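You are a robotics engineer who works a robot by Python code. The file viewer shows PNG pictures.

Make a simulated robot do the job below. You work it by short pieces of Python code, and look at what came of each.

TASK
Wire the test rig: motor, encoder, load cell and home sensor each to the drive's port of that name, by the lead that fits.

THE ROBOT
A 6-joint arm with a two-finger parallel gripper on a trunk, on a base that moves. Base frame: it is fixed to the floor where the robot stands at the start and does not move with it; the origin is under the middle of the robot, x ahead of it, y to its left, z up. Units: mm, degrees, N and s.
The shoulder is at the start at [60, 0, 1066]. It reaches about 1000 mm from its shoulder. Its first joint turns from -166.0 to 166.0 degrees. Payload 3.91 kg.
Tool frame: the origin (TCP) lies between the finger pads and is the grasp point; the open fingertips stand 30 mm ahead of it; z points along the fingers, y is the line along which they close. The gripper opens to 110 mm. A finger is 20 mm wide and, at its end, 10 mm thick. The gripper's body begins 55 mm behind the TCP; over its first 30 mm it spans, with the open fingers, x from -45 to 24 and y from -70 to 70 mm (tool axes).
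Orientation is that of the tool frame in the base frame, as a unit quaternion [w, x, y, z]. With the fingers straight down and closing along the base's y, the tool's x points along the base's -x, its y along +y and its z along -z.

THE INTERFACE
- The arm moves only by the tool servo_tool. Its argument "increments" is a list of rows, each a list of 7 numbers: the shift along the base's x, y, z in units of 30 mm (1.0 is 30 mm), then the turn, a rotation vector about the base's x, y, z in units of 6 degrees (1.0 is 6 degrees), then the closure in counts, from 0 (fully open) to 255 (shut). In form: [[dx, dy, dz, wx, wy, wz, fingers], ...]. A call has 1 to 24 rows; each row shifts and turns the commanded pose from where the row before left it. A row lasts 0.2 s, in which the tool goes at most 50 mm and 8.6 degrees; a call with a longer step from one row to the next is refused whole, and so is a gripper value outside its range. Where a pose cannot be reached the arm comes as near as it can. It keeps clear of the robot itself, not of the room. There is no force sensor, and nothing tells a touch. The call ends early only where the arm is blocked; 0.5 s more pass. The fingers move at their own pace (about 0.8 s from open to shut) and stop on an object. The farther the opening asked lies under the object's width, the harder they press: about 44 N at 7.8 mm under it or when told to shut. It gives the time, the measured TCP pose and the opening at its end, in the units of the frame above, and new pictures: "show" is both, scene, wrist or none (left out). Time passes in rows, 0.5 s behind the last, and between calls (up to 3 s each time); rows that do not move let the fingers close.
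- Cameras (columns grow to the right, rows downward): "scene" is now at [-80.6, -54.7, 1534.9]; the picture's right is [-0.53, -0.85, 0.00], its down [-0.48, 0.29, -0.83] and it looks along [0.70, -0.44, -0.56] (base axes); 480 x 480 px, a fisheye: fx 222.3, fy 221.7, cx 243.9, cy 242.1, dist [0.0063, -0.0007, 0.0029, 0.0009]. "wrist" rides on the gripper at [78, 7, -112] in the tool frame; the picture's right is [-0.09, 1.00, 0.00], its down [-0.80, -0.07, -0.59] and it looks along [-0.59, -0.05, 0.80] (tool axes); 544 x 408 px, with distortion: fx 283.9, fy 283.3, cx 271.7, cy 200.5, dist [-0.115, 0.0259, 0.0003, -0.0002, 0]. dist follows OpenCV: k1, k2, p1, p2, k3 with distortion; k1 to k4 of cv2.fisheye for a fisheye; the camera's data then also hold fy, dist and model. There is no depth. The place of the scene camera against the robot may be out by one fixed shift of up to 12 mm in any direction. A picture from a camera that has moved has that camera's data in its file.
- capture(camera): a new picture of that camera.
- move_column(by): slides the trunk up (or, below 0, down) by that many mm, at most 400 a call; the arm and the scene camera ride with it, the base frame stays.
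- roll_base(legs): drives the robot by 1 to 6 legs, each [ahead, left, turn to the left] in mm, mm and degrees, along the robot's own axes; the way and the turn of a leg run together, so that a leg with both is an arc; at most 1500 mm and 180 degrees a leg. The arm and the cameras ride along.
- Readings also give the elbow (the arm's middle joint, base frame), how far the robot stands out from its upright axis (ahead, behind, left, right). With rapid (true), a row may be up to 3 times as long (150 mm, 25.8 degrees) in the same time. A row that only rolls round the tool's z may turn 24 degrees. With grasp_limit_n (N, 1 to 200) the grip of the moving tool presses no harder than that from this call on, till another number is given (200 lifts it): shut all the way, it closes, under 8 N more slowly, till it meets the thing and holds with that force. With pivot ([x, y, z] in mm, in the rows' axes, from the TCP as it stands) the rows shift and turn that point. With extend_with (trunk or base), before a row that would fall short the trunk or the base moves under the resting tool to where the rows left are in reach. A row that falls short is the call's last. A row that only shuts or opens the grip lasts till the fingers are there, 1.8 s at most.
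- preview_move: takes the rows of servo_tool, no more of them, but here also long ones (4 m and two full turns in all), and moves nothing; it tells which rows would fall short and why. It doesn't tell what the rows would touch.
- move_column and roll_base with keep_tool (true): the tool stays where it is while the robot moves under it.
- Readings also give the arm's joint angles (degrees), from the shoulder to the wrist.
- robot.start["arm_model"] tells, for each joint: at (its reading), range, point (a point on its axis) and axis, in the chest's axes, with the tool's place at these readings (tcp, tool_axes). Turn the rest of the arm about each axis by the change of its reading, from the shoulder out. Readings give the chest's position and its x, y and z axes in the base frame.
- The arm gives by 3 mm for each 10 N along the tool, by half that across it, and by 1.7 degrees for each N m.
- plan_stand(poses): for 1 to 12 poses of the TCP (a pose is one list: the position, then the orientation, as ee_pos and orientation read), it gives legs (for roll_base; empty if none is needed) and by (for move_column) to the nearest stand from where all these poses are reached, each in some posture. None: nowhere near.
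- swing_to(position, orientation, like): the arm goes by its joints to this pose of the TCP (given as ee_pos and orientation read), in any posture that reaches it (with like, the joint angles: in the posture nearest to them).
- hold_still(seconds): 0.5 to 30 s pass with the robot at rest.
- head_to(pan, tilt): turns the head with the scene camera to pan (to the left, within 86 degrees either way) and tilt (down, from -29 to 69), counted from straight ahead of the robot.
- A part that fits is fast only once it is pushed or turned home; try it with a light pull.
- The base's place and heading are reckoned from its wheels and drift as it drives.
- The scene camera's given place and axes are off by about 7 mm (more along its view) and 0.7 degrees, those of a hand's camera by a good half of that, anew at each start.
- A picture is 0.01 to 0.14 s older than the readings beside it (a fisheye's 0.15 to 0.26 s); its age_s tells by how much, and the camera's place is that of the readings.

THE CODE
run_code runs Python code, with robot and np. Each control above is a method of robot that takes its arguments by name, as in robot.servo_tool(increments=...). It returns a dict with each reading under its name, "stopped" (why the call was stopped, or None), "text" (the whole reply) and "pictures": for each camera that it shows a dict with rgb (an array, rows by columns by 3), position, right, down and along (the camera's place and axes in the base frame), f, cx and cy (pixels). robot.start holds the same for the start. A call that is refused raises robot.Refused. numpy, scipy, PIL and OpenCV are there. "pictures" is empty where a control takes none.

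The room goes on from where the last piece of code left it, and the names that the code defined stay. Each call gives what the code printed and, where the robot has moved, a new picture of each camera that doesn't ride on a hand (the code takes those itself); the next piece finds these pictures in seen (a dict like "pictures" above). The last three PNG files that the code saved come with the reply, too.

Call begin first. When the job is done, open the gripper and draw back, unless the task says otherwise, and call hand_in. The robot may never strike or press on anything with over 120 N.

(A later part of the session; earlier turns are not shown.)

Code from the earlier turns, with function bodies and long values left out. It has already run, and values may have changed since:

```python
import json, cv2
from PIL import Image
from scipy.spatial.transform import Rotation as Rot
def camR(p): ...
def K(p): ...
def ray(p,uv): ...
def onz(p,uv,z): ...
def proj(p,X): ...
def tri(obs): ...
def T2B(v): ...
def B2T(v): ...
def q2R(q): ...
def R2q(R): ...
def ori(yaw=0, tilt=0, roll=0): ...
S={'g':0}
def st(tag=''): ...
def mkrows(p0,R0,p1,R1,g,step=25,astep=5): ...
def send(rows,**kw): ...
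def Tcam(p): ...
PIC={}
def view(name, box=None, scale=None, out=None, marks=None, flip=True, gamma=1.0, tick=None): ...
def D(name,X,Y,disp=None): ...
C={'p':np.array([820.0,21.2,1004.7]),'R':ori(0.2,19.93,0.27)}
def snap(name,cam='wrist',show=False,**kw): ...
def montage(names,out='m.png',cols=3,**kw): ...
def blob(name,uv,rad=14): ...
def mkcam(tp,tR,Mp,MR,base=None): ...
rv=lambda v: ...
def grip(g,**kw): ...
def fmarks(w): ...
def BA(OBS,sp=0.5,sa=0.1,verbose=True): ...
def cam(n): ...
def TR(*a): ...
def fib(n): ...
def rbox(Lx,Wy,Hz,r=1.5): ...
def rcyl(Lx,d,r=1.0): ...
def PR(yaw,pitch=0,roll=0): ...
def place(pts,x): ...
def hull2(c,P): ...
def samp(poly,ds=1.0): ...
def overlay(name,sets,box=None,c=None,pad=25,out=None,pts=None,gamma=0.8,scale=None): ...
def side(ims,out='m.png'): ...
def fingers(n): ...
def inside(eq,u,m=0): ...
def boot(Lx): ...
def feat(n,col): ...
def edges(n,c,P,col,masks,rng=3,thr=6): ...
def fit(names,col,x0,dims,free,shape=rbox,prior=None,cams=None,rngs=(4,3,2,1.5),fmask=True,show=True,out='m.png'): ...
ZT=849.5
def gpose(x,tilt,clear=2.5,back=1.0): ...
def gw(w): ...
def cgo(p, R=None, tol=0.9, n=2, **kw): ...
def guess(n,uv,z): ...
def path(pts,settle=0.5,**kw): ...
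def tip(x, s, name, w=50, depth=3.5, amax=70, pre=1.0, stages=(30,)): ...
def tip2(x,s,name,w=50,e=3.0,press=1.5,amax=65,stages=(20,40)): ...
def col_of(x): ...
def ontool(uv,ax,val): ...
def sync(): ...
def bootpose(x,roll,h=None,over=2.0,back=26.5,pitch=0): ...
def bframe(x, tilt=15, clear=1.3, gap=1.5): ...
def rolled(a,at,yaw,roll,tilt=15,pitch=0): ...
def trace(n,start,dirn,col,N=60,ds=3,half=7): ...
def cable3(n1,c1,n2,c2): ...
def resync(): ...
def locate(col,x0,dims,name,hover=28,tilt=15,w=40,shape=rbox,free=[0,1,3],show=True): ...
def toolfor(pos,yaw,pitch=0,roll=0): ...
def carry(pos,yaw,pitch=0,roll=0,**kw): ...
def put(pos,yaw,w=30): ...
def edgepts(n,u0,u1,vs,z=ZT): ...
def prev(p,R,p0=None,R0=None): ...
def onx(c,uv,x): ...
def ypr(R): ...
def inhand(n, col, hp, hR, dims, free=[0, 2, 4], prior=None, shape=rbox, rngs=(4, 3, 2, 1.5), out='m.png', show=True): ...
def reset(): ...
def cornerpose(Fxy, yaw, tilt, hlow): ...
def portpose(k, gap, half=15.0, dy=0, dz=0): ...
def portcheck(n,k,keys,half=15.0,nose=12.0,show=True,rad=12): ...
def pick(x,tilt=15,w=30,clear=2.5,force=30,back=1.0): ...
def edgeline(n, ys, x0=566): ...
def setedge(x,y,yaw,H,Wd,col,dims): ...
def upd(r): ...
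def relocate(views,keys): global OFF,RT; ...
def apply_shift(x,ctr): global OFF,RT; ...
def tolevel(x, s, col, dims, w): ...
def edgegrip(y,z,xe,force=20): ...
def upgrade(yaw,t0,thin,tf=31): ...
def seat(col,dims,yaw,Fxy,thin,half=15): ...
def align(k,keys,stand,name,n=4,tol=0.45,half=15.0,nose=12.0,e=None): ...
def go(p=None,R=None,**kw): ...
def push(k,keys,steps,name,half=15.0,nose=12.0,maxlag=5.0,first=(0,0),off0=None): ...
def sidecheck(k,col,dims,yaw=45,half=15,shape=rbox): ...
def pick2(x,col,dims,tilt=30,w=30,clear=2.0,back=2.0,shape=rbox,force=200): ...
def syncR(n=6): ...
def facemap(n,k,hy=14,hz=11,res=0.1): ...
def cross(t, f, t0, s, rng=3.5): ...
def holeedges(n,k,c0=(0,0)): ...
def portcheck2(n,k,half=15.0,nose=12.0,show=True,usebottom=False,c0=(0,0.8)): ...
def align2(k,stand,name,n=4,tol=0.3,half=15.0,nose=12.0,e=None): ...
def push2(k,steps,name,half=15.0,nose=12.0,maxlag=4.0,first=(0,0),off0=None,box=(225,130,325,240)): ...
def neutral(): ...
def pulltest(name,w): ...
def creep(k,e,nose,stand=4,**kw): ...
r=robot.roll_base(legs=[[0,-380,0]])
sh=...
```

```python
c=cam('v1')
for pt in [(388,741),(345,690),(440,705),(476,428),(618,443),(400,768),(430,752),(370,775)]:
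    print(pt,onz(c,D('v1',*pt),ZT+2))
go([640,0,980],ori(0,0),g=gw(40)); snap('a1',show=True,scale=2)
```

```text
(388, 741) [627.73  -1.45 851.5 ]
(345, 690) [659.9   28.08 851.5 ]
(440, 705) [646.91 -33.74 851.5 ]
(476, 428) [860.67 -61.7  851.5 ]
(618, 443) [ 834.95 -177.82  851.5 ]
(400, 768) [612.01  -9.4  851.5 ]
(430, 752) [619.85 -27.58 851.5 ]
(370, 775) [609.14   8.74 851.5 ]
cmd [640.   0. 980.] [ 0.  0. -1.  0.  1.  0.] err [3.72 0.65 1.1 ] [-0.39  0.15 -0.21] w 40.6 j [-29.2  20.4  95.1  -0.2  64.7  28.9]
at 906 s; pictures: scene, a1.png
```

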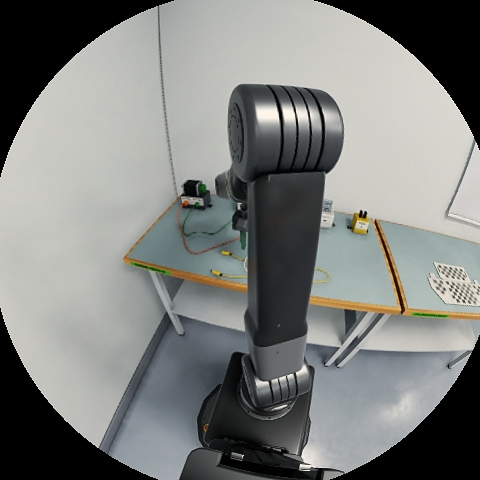

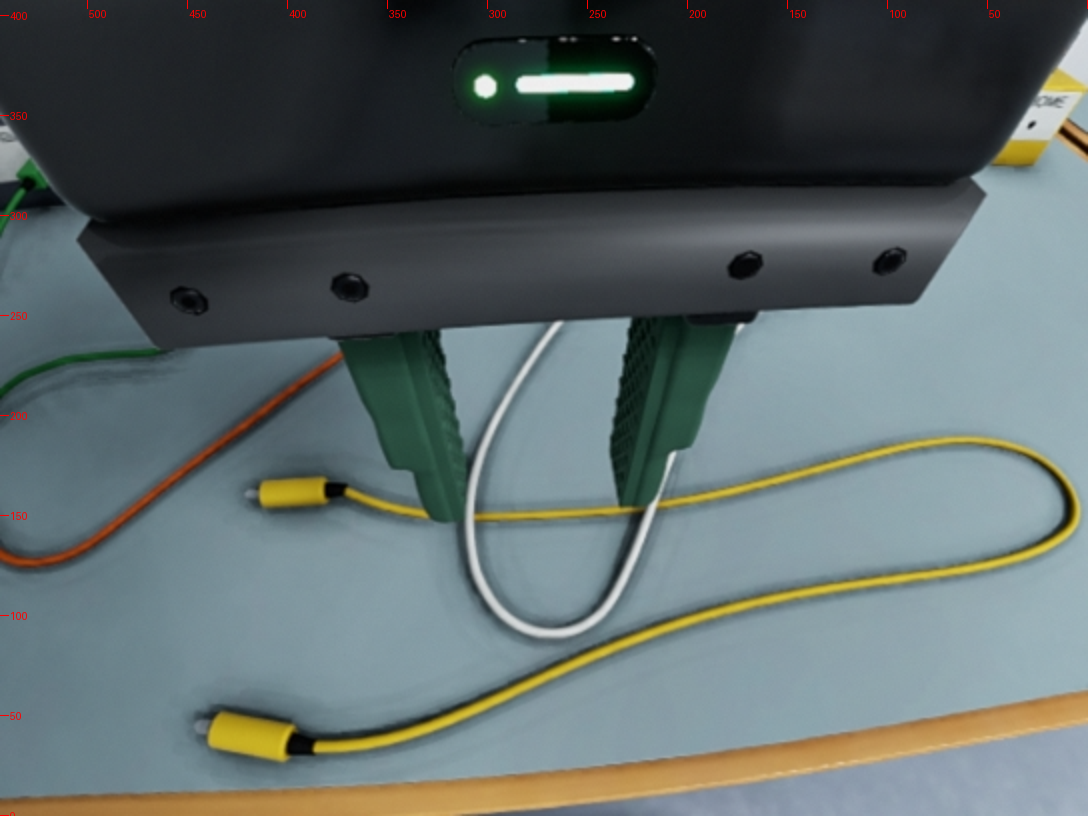

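```python
c=cam('a1')
tw=trace('a1',D('a1',480,460),D('a1',470,520)-D('a1',480,460),'w',N=70,ds=3,half=6)
Pw=onz(c,tw,ZT+2.2)
ty=trace('a1',D('a1',330,746),D('a1',400,738)-D('a1',330,746),'y',N=90,ds=3,half=6)
Py=onz(c,ty,ZT+2)
for i in range(1,len(Pw)-1,2):
    d=np.linalg.norm(Py-Pw[i],axis=1).min(); t=Pw[i+1]-Pw[i-1]
    print(i,Pw[i],'tan',round(np.degrees(np.arctan2(t[1],t[0]))),'dist y',round(d,1))
# triangulate apex height
print(TR('v1',(388,741),'a1',(553,633)))
view('a1',scale=2,marks=np.r_[tw[::3],ty[::3]])
```

```text
1 [711.39  24.88 851.7 ] tan 165 dist y 103.3
3 [704.91  26.56 851.7 ] tan 167 dist y 97.7
5 [698.45  27.77 851.7 ] tan 171 dist y 91.9
7 [692.09  28.63 851.7 ] tan 174 dist y 86.1
9 [685.81  29.06 851.7 ] tan 178 dist y 80.4
11 [679.67  29.36 851.7 ] tan 179 dist y 74.7
13 [673.63  29.12 851.7 ] tan -177 dist y 68.9
15 [667.76  28.6  851.7 ] tan -174 dist y 63.1
17 [662.05  27.82 851.7 ] tan -171 dist y 57.5
19 [656.51  26.69 851.7 ] tan -164 dist y 51.9
21 [651.28  24.8  851.7 ] tan -158 dist y 46.3
23 [646.34  22.53 851.7 ] tan -153 dist y 40.9
25 [641.77  19.78 851.7 ] tan -146 dist y 35.7
27 [637.62  16.6  851.7 ] tan -138 dist y 30.8
29 [634.06  12.86 851.7 ] tan -130 dist y 26.2
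31 [631.1    8.73 851.7 ] tan -120 dist y 22.0
33 [628.98   4.16 851.7 ] tan -110 dist y 18.5
35 [627.78  -0.71 851.7 ] tan -99 dist y 15.9
37 [627.25  -5.67 851.7 ] tan -92 dist y 13.9
39 [627.45 -10.68 851.7 ] tan -82 dist y 12.6
41 [628.64 -15.62 851.7 ] tan -71 dist y 12.3
43 [630.78 -20.3  851.7 ] tan -61 dist y 13.1
45 [633.57 -24.7  851.7 ] tan -53 dist y 14.5
47 [637.16 -28.63 851.7 ] tan -44 dist y 17.0
49 [641.27 -32.13 851.7 ] tan -37 dist y 20.2
51 [645.72 -35.34 851.7 ] tan -35 dist y 23.7
53 [650.39 -38.42 851.7 ] tan -32 dist y 27.5
55 [655.21 -41.47 851.7 ] tan -32 dist y 31.5
57 [660.16 -44.55 851.7 ] tan -30 dist y 35.7
59 [665.3 -47.6 851.7] tan -31 dist y 40.2
61 [670.67 -50.52 851.7 ] tan -28 dist y 44.9
63 [676.16 -53.51 851.7 ] tan -29 dist y 49.7
65 [681.69 -56.77 851.7 ] tan -35 dist y 54.6
(array([626.53,  -3.14, 857.37]), [array([-0.2, -0.4]), array([0.4, 0.6])])
at 906 s; pictures: a1.png
```

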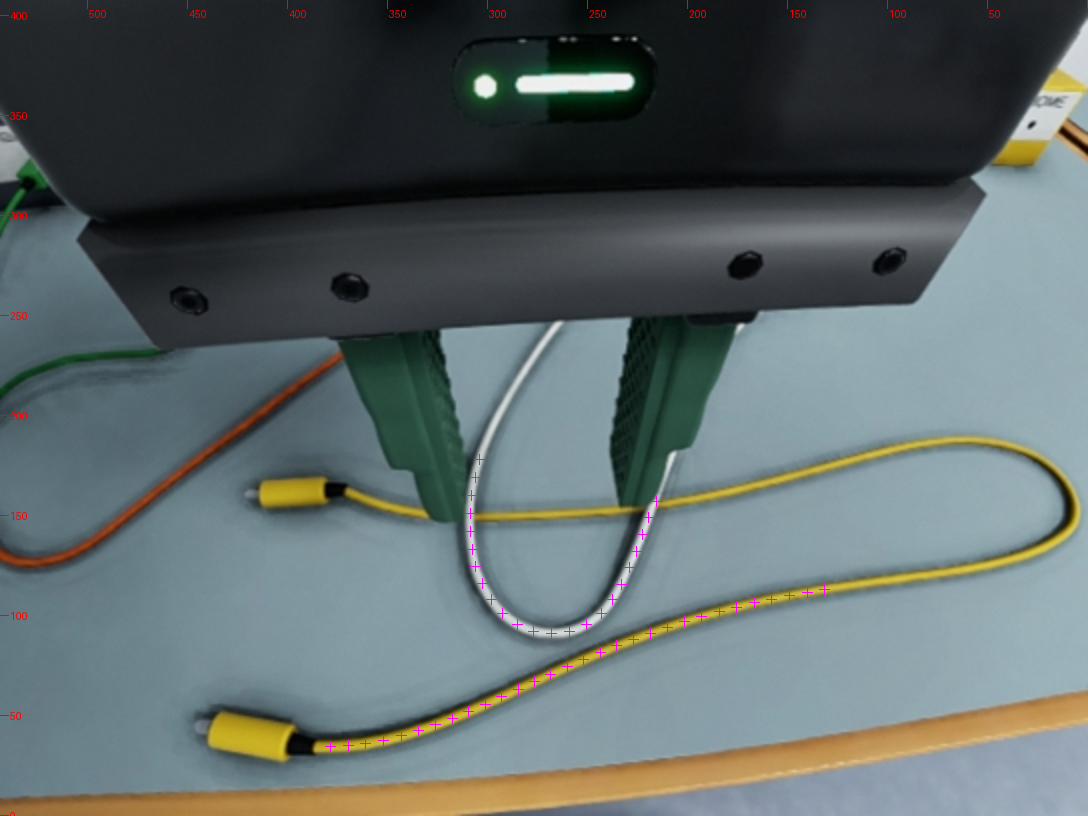

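```python
go([651.3,24.8,ZT+60],ori(22,0),g=gw(22),quiet=True); S['off']=C['p']-S['p']; snap('a2')
cgo([651.3,24.8,ZT+31],step=10,quiet=True); grip(255,grasp_limit_n=10); snap('a3')
go(C['p']+[0,0,8],quiet=True,step=8); go(C['p']+[28,-6,0],step=8,quiet=True); go(C['p']+[0,0,-7],quiet=True,step=8); snap('a4')
grip(gw(22)); go([640,0,980],ori(0,0),g=gw(40)); snap('a1',show=True,scale=2)
montage(['a2','a3','a4'],box=(150,40,400,260),scale=2)
```

```text
at [649.89  25.48 881.6 ] miss [-1.41  0.68  1.1 ]
grip 255 w 3.0
grip 204 w 21.8
cmd [640.   0. 980.] [ 0.  0. -1.  0.  1.  0.] err [-0.05 -1.9  -1.7 ] [ 0.03 -0.11  0.15] w 39.6 j [-28.9  20.   95.7  -0.1  64.2  28.3]
at 921 s; pictures: scene, a1.png, m.png
```

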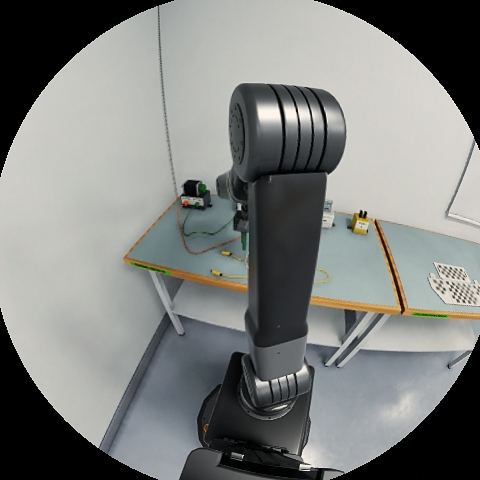

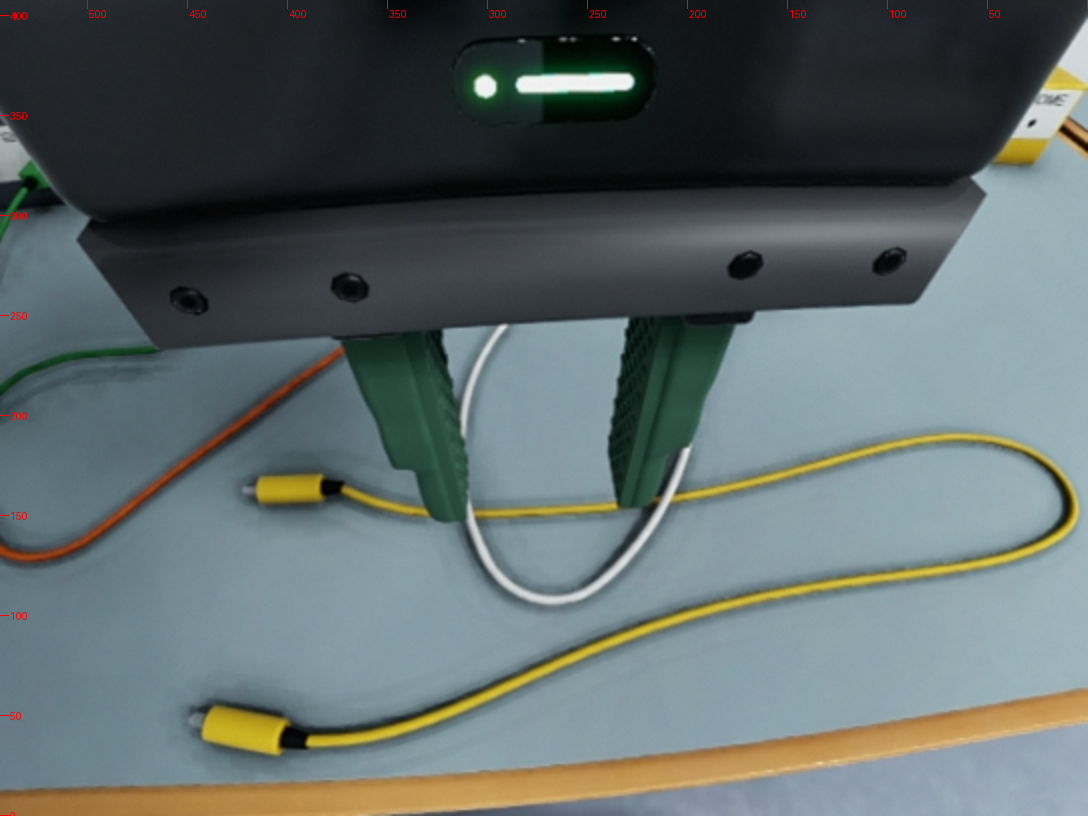

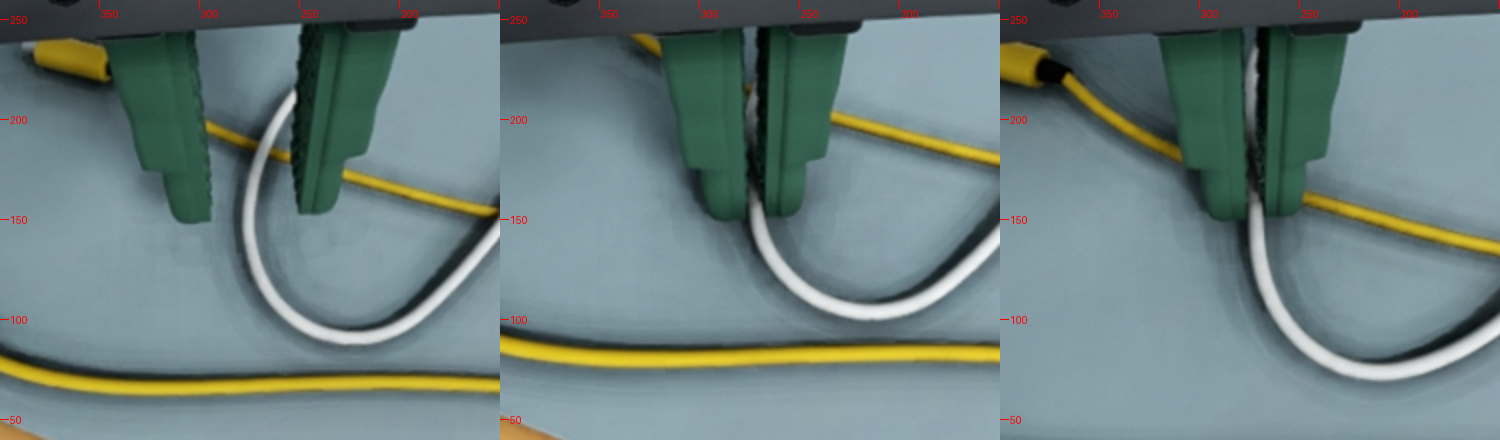

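```python
c=cam('a1'); view('a1',scale=2)
tw=trace('a1',D('a1',478,540),D('a1',500,578)-D('a1',478,540),'w',N=45,ds=3,half=6)
Pw=onz(c,tw,ZT+3)
for i in range(1,len(Pw)-1,2):
    d=np.linalg.norm(Py-Pw[i],axis=1).min(); t=Pw[i+1]-Pw[i-1]
    print(i,Pw[i],'tan',round(np.degrees(np.arctan2(t[1],t[0]))),'dist y',round(d,1))
go([660,-100,1130],ori(0,0),g=0); snap('v1',show=True,scale=2)
```

```text
1 [664.45  23.12 852.5 ] tan -161 dist y 58.3
3 [659.08  21.06 852.5 ] tan -157 dist y 52.5
5 [654.05  18.56 852.5 ] tan -149 dist y 46.9
7 [649.53  15.43 852.5 ] tan -142 dist y 41.6
9 [645.53  11.85 852.5 ] tan -133 dist y 36.7
11 [642.28   7.71 852.5 ] tan -125 dist y 32.3
13 [639.69   3.24 852.5 ] tan -115 dist y 28.5
15 [637.98  -1.58 852.5 ] tan -105 dist y 25.4
17 [637.08  -6.57 852.5 ] tan -94 dist y 23.0
19 [637.13 -11.66 852.5 ] tan -86 dist y 21.6
21 [637.79 -16.72 852.5 ] tan -77 dist y 20.8
23 [639.46 -21.66 852.5 ] tan -65 dist y 21.1
25 [641.97 -26.33 852.5 ] tan -59 dist y 22.2
27 [644.91 -30.82 852.5 ] tan -55 dist y 24.0
29 [648.22 -35.18 852.5 ] tan -51 dist y 26.2
31 [651.83 -39.44 852.5 ] tan -48 dist y 28.7
33 [655.7  -43.62 852.5 ] tan -47 dist y 31.6
35 [659.78 -47.77 852.5 ] tan -44 dist y 34.8
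37 [664.16 -51.8  852.5 ] tan -42 dist y 38.3
39 [668.73 -55.82 852.5 ] tan -40 dist y 42.1
41 [673.57 -59.76 852.5 ] tan -38 dist y 46.1
43 [678.71 -63.57 852.5 ] tan -40 dist y 50.6
cmd [ 660. -100. 1130.] [ 0.  0. -1.  0.  1.  0.] err [ 0.88 -2.19 -1.6 ] [0.11 0.03 0.15] w 110.0 j [-14.5  12.6  79.4   0.   88.   13.9]
at 924 s; pictures: scene, a1.png, v1.png
```

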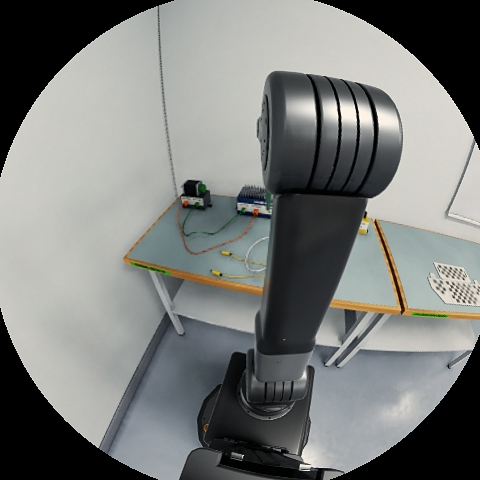

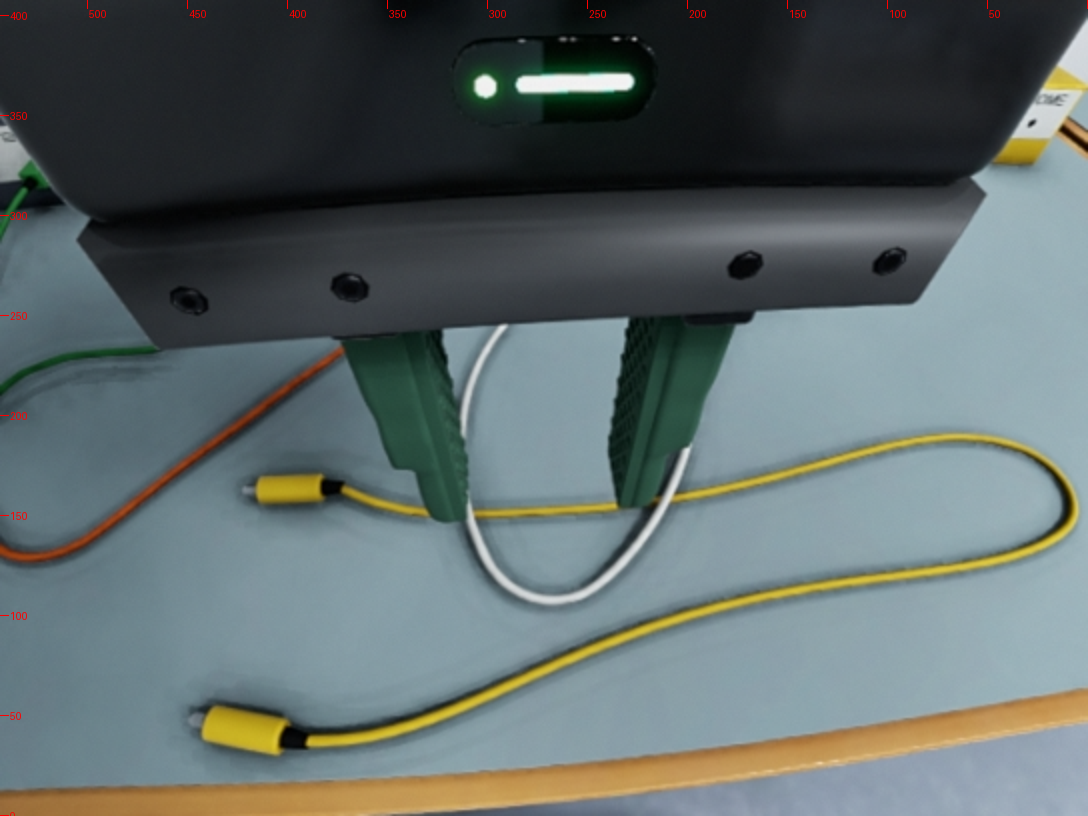

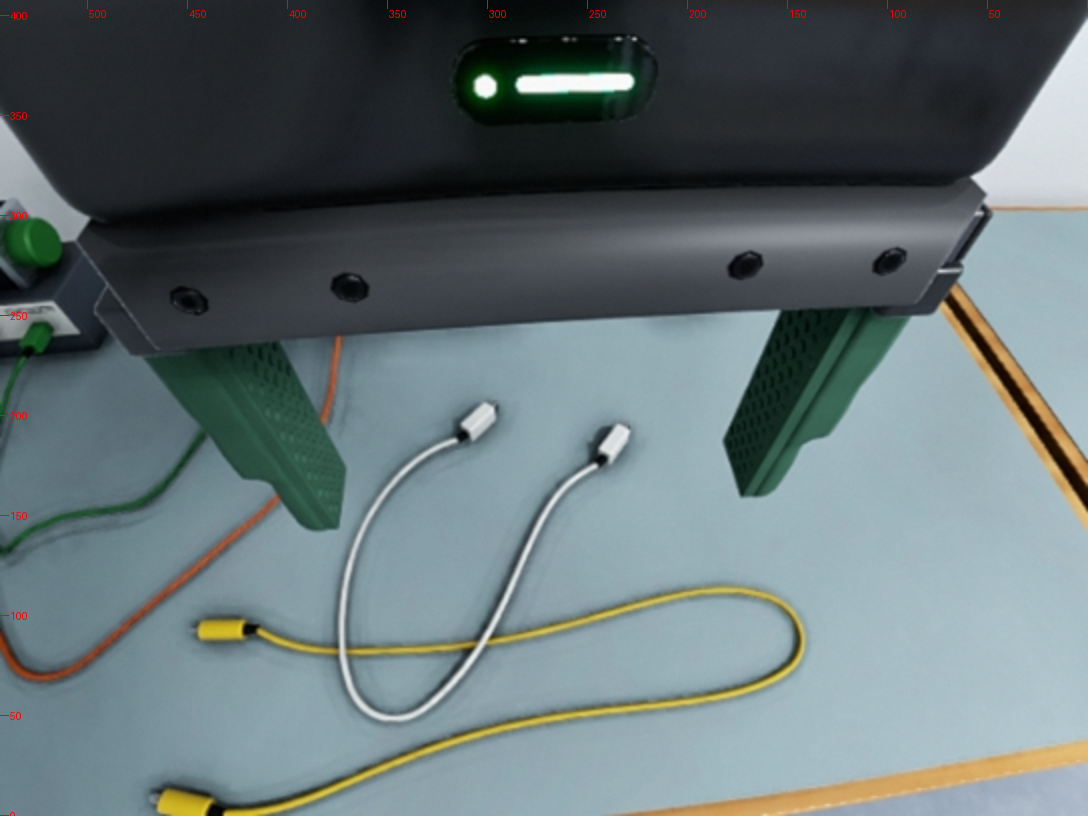

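```python
c=cam('v1')
pts=[(462,437),(430,449),(400,470),(372,505),(353,550),(343,605),(342,655),(352,695),(372,714),(395,718),(420,712),(450,688),(485,645),(515,585),(540,525),(565,487),(600,462)]
Q=np.array([onz(c,D('v1',*p),ZT+3) for p in pts]); s=np.r_[0,np.cumsum(np.linalg.norm(np.diff(Q,axis=0),axis=1))]
print(s[-1],[np.interp(s[-1]/2,s,Q[:,i]) for i in range(2)])
go([637.3,-5,ZT+60],ori(-97,0),g=gw(18),quiet=True); S['off']=C['p']-S['p']; snap('a2',show=True,scale=2)
print(S['p'],S['r']['joint angles'])
```

```text
509.1330998876197 [np.float64(640.810897360665), np.float64(4.4444038331079)]
[639.42  -5.92 909.5 ] [-28.6, 26.2, 0.0, 101.2, -0.3, 52.8, 125.3]
at 930 s; pictures: scene, a2.png
```

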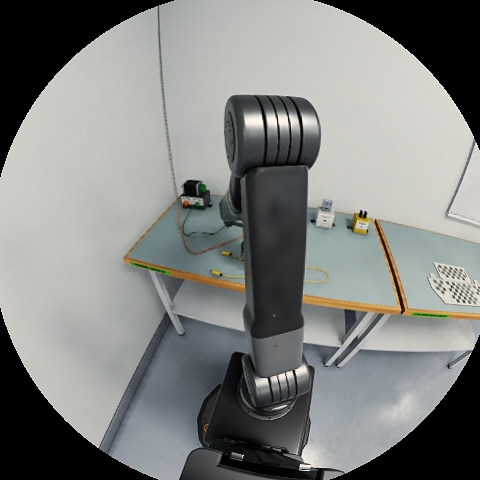

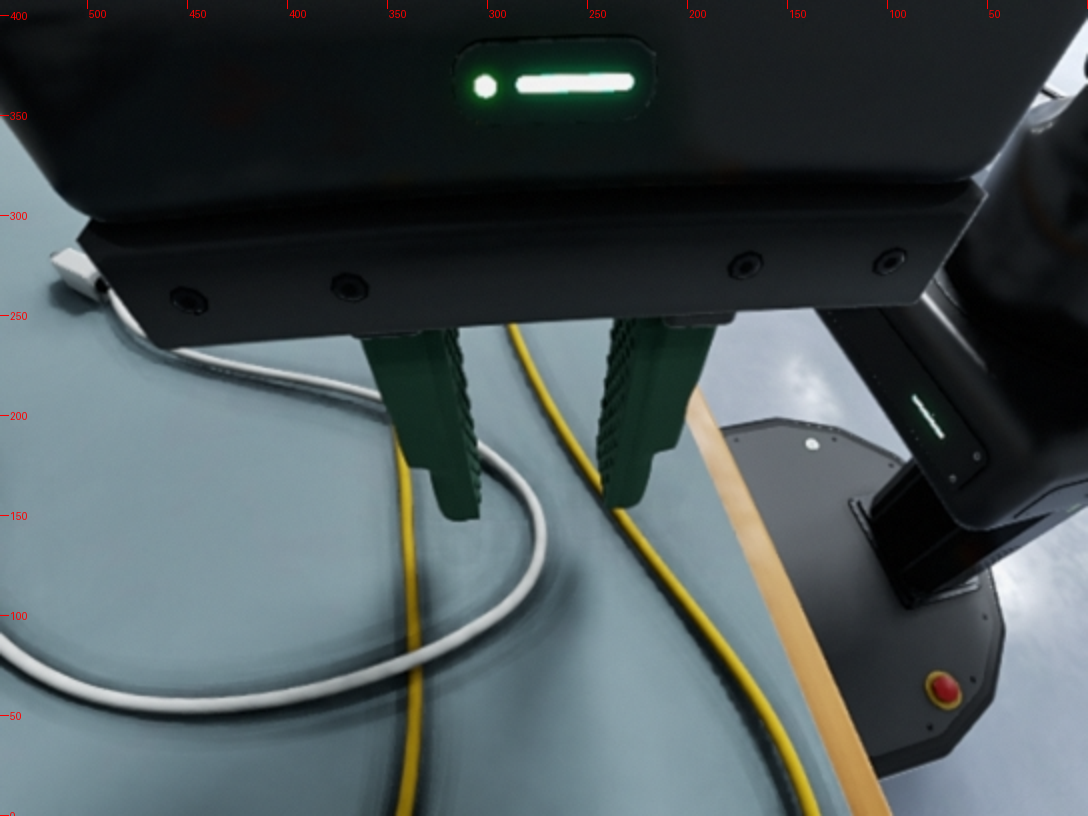

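```python
go([640,2,ZT+50]+S['off'],ori(-113,0),quiet=True); upd(robot.hold_still(seconds=0.5)); S['off']=C['p']-S['p']; snap('a2')
c=cam('a2'); R=S['R']; mk=[]
for a in (-10,10):
    for b in (-19,-9,9,19): mk.append(proj(c,np.r_[S['p'][:2],ZT+3]+R[:,0]*a+R[:,1]*b))
view('a2',box=(150,40,400,260),scale=4,marks=mk); print(S['p'],S['w'])
```

```text
[639.62   1.37 899.8 ] 20.0
at 932 s; pictures: scene, a2.png
```

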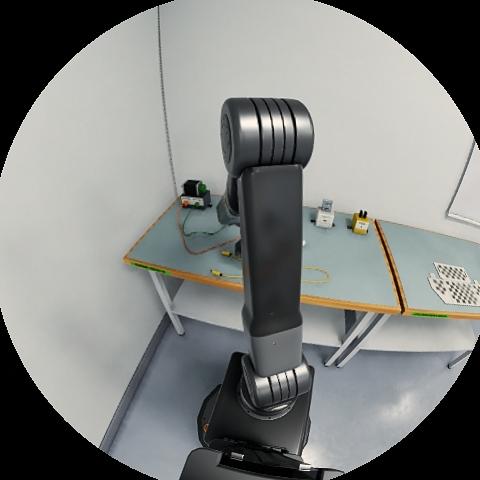

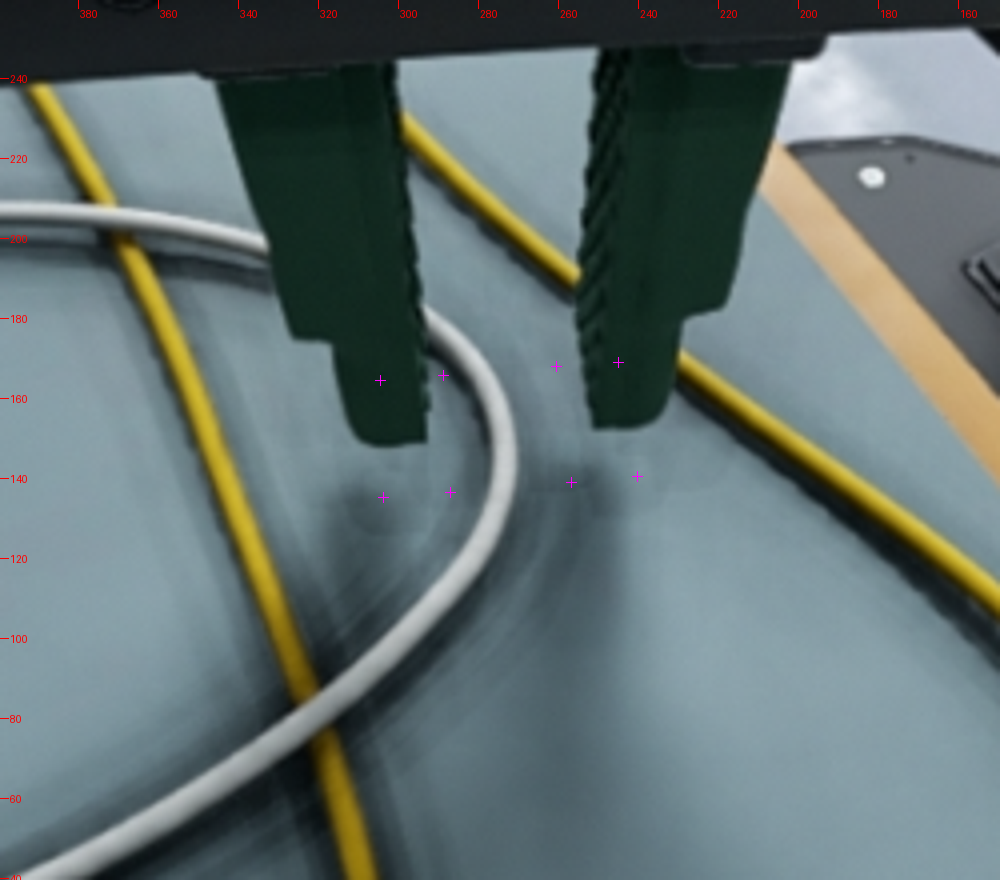

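```python
cgo([640,2,ZT+30.5],step=10,quiet=True); grip(255,grasp_limit_n=10); snap('a3')
go([660,-12,ZT+130],step=20,quiet=True,settle=0); go([720,-50,ZT+230],step=20,quiet=True,settle=0)
go([800,-100,ZT+300],ori(-105,0),step=20,quiet=True,settle=0); snap('a4')
go([830,-120,1200],ori(-90,0),step=12); upd(robot.hold_still(seconds=2)); snap('a5',show=True,scale=2)
montage(['a3','a4'],box=(100,0,450,260),scale=2)
```

```text
at [639.99   1.76 879.9 ] miss [-0.01 -0.24 -0.1 ]
grip 255 w 3.6
cmd [ 830. -120. 1200.] [ 0.  0. -1.  1.  0.  0.] err [-0.85 -1.77  0.6 ] [-0.35  0.09 -0.24] w 3.6 j [ -8.5  36.2  35.9  -0.3 108.   98.2]
at 949 s; pictures: scene, a5.png, m.png
```

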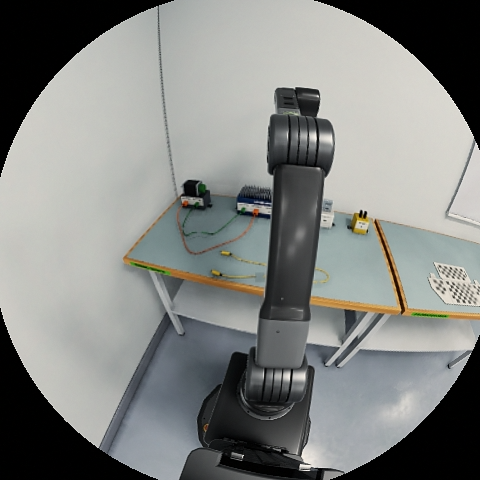

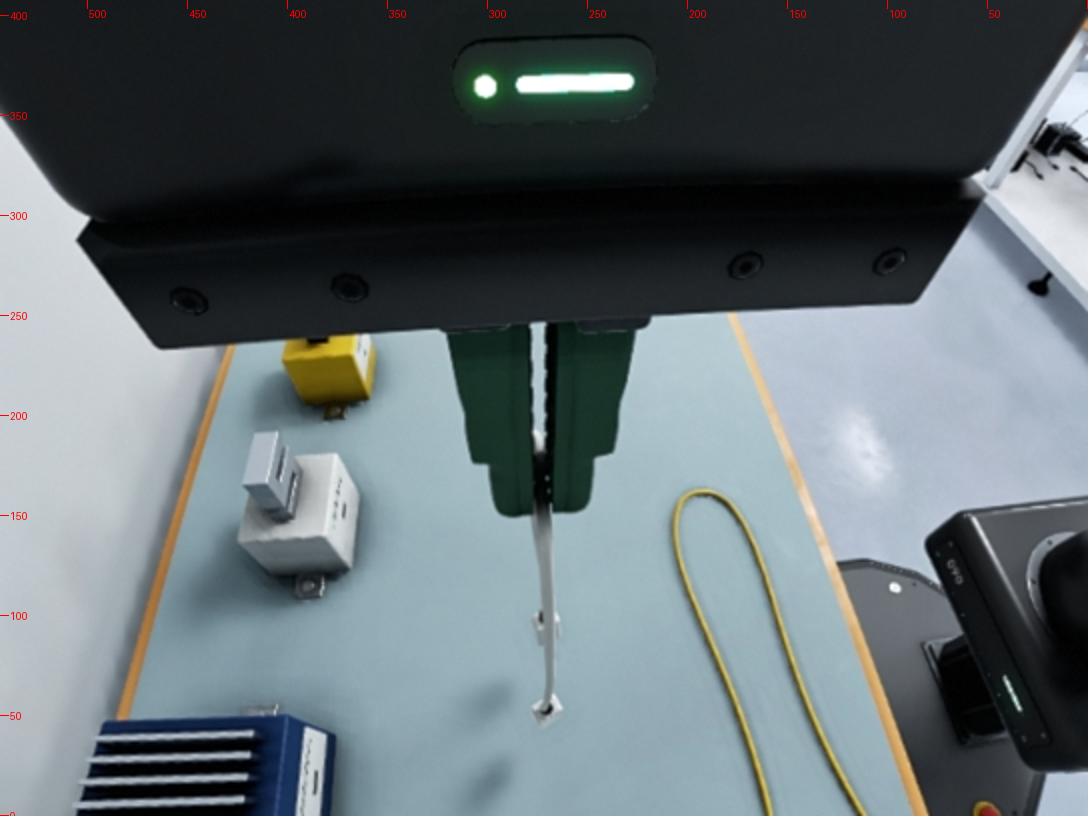

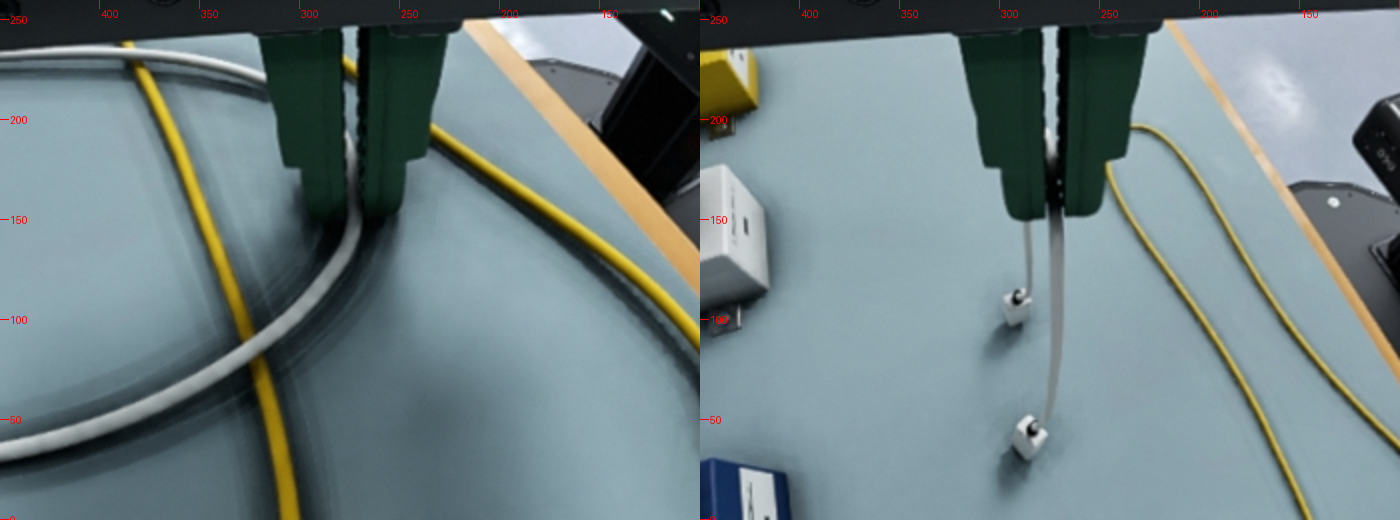

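```python
view('a5',box=(240,30,305,115),scale=12,out='z.png',gamma=1.3)
```

```text
at 949 s; pictures: z.png
```

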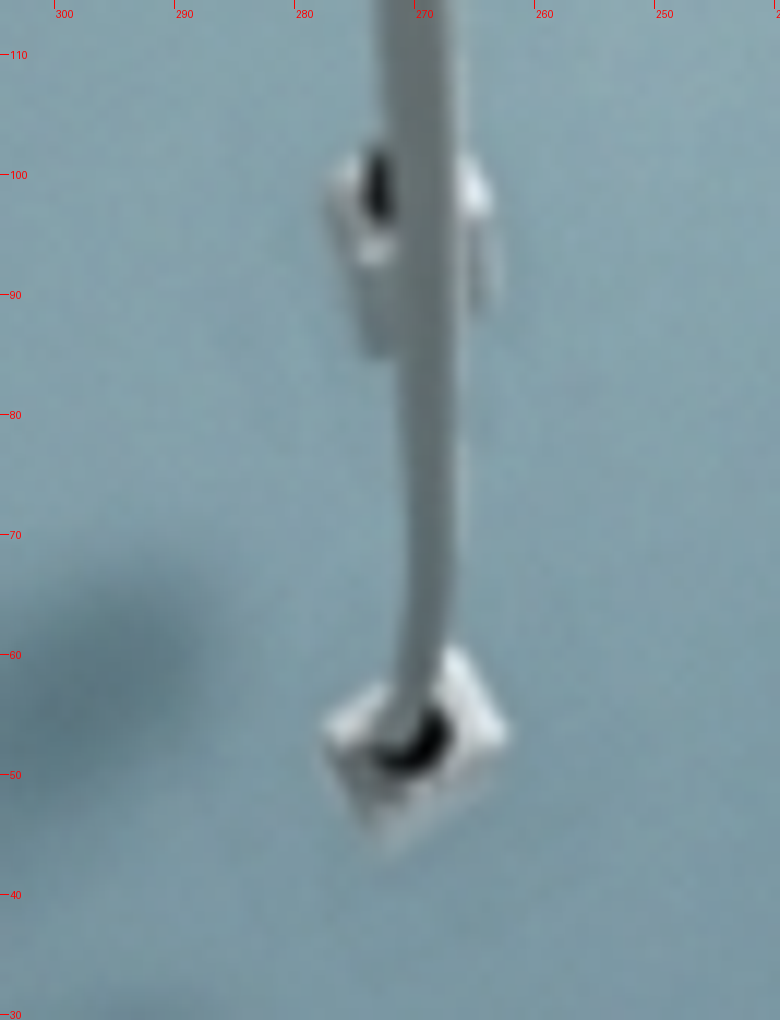

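```python
tip=np.array([810,-120,1175.])
def lean(a,yaw=-90): return Rot.from_euler('z',yaw+90,degrees=True).as_matrix()@Rot.from_euler('y',-a,degrees=True).as_matrix()@ori(-90,0)
R=lean(35); go(tip-R[:,2]*28,R,step=12); upd(robot.hold_still(seconds=2)); snap('a6',show=True,scale=2)
```

```text
cmd [ 793.94 -120.   1197.94] [ 0.57  0.   -0.82  0.82  0.    0.57] err [ 1.07 -2.34 -0.64] [0.07 0.19 0.27] w 3.6 j [-11.2  14.1  73.7  -7.1  57.9 102.6]
at 958 s; pictures: scene, a6.png
```

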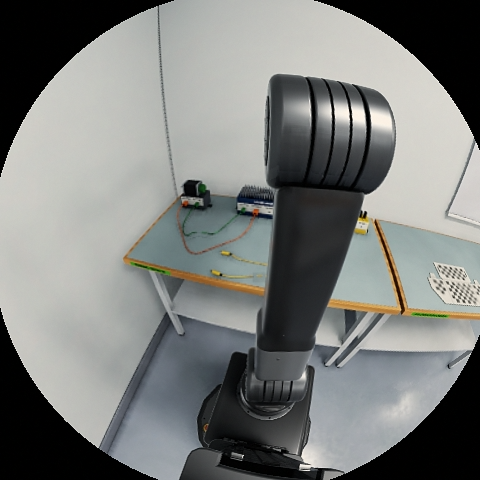

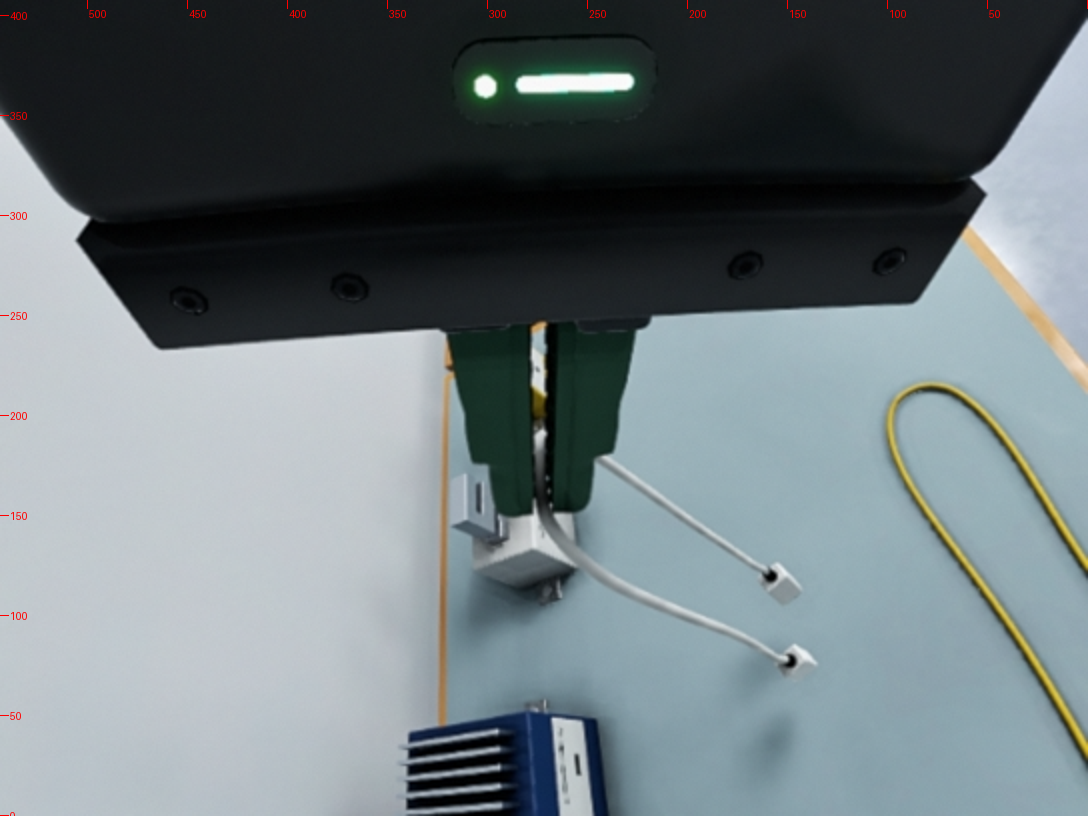

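```python
def topview(n,ctr,z,half=60,s=7):
    c=cam(n); g=np.arange(-half,half,1/s)
    X,Y=np.meshgrid(-g,-g,indexing='ij'); P=np.stack([X+ctr[0],Y+ctr[1],np.full_like(X,z)],-1).reshape(-1,3)
    uv=np.asarray(proj(c,P),np.float32).reshape(len(g),len(g),2)
    return Image.fromarray(cv2.remap(PIC[n]['rgb'],uv[...,0],uv[...,1],cv2.INTER_CUBIC))
side([topview('a5',(830,-120),920),topview('a6',(810,-120),925)],'z.png')
```

```text
at 958 s; pictures: z.png
```

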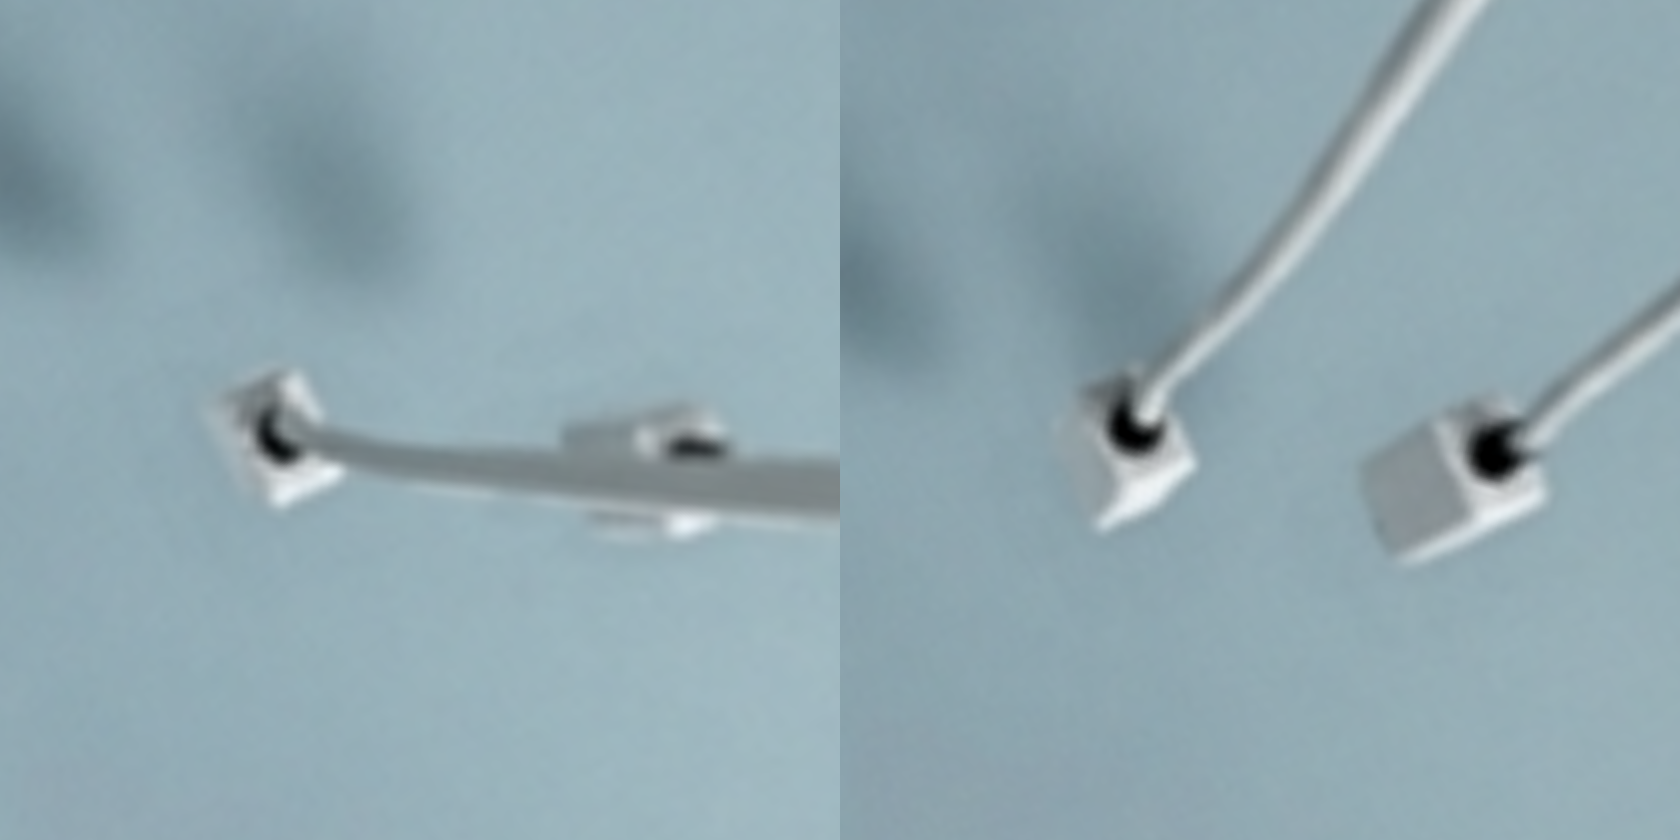

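```python
T0=np.array([862,-130.]); dirn=np.array([np.cos(np.radians(-20)),np.sin(np.radians(-20))])
go([*T0,1182],ori(-58,0),step=10); upd(robot.hold_still(seconds=3)); snap('b0')
ims=[topview('b0',T0,905,half=70,s=4)]
for i,(th,Lr) in enumerate([(4,289),(10,286),(20,283),(32,280)]):
    t=np.radians(th); go([*(T0-dirn*Lr*np.sin(t)),ZT+28+Lr*np.cos(t)],step=8,quiet=True); snap('b%d'%(i+1)); ims.append(topview('b%d'%(i+1),T0,ZT+15,half=70,s=4))
side(ims[:3],'z.png'); side(ims[3:],'z2.png'); view('b4',scale=2)
```

```text
cmd [ 862. -130. 1182.] [ 0.    0.   -1.    0.85  0.53  0.  ] err [ 2.15 -3.08 -0.4 ] [-0.08  0.14 -0.02] w 3.6 j [ -7.   41.5  29.9   0.  108.7  64.5]
at 981 s; pictures: scene, z.png, z2.png, b4.png
```

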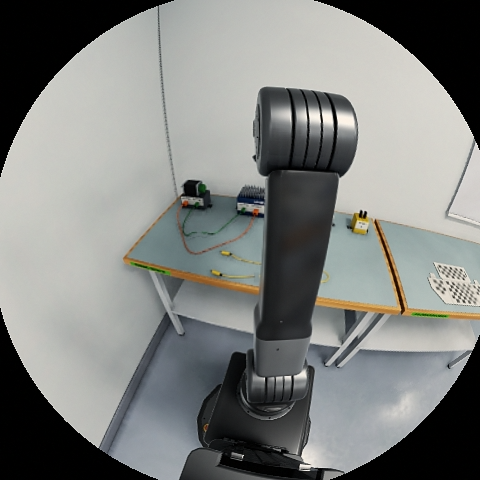

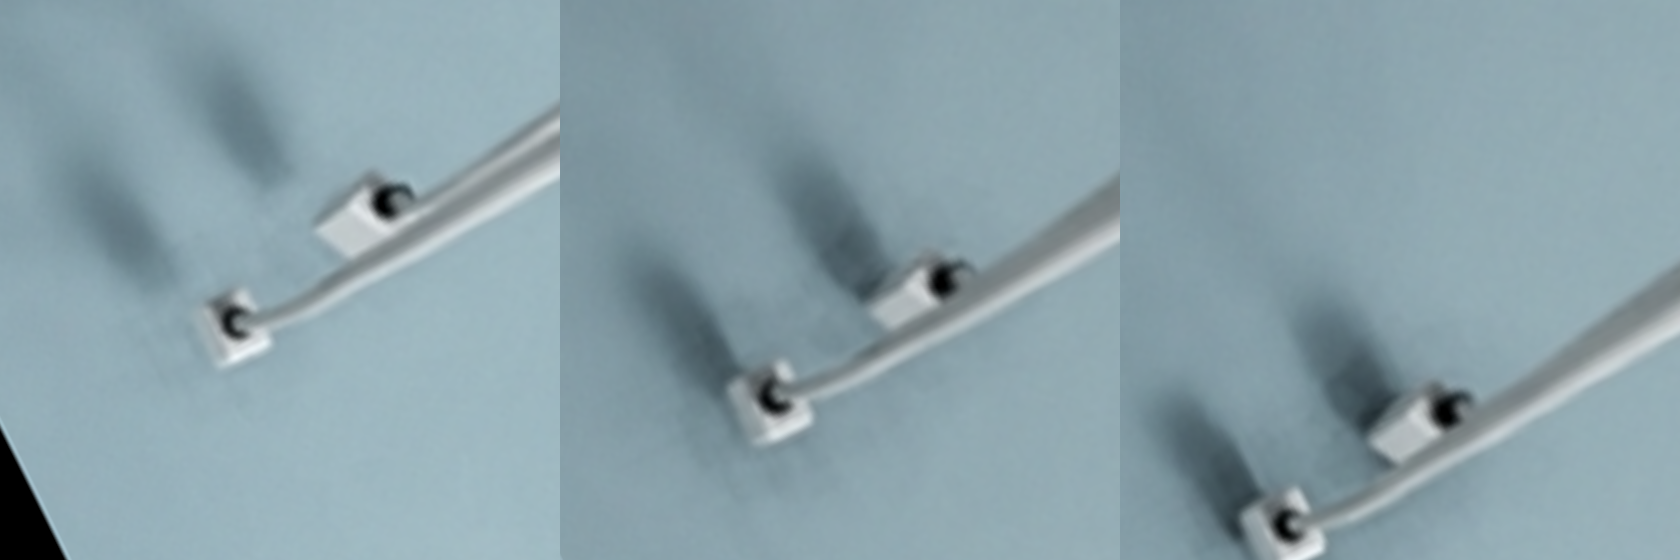

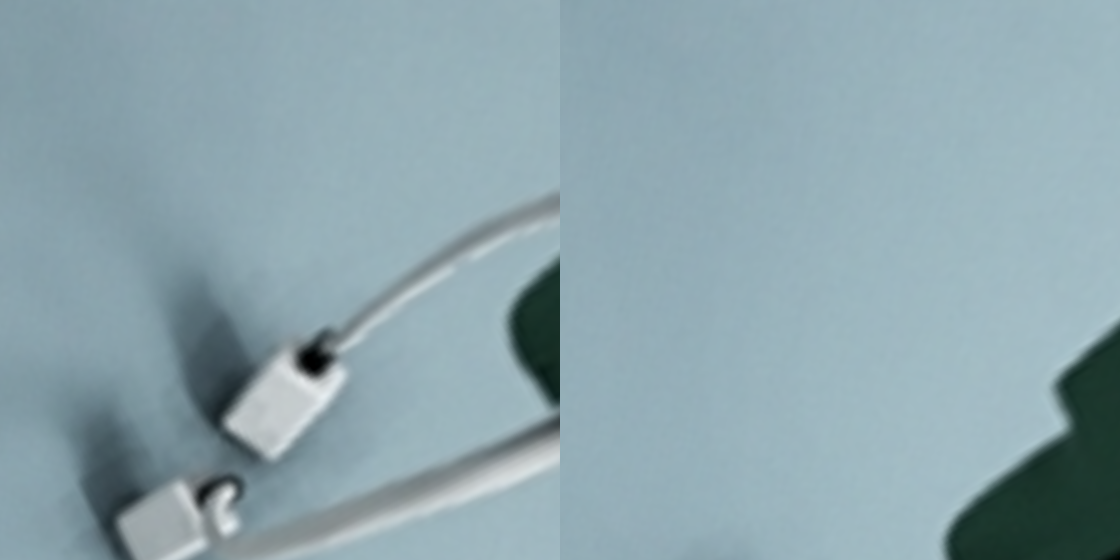

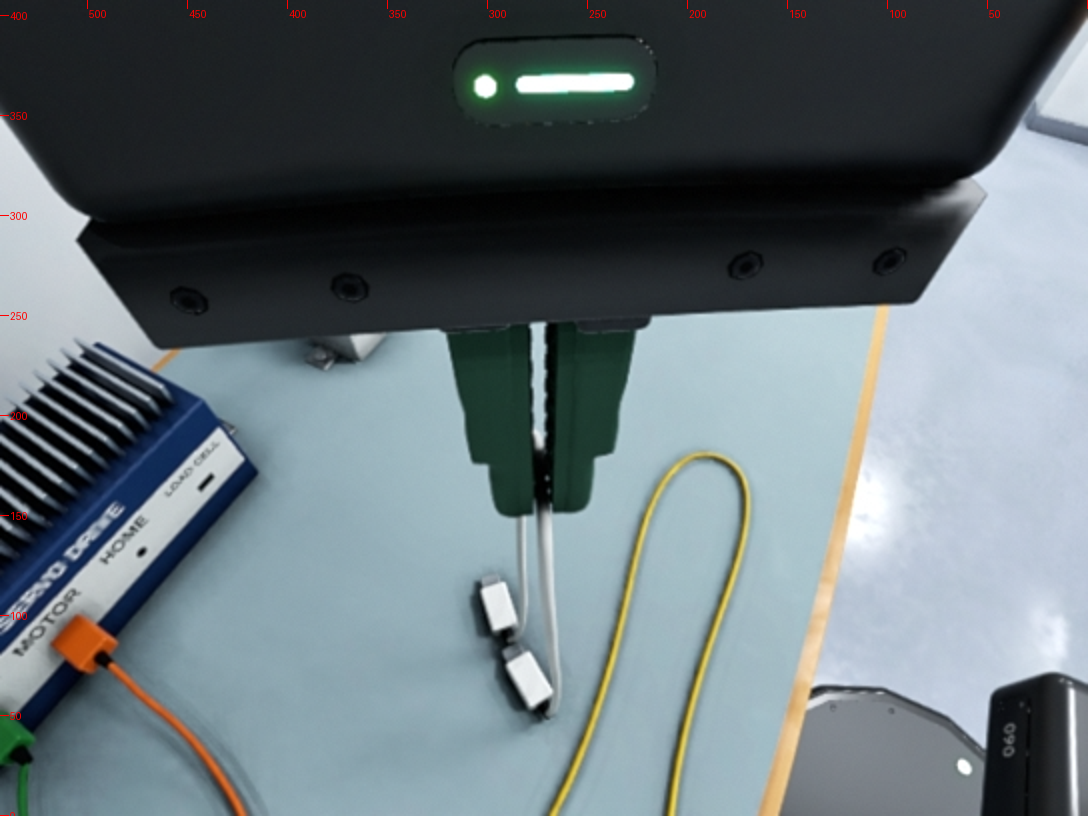

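```python
c=cam('b4'); view('b4',scale=2)
A=onz(c,D('b4',498,605),ZT+8); B=onz(c,D('b4',528,680),ZT+8); print(A,B,S['p'])
side([topview('b4',(A+B)/2,ZT+8,half=70,s=6)],'z.png')
```

```text
[ 768.09 -100.7   857.5 ] [728.78 -68.07 857.5 ] [ 726.26  -80.2  1115.5 ]
at 981 s; pictures: b4.png, z.png
```

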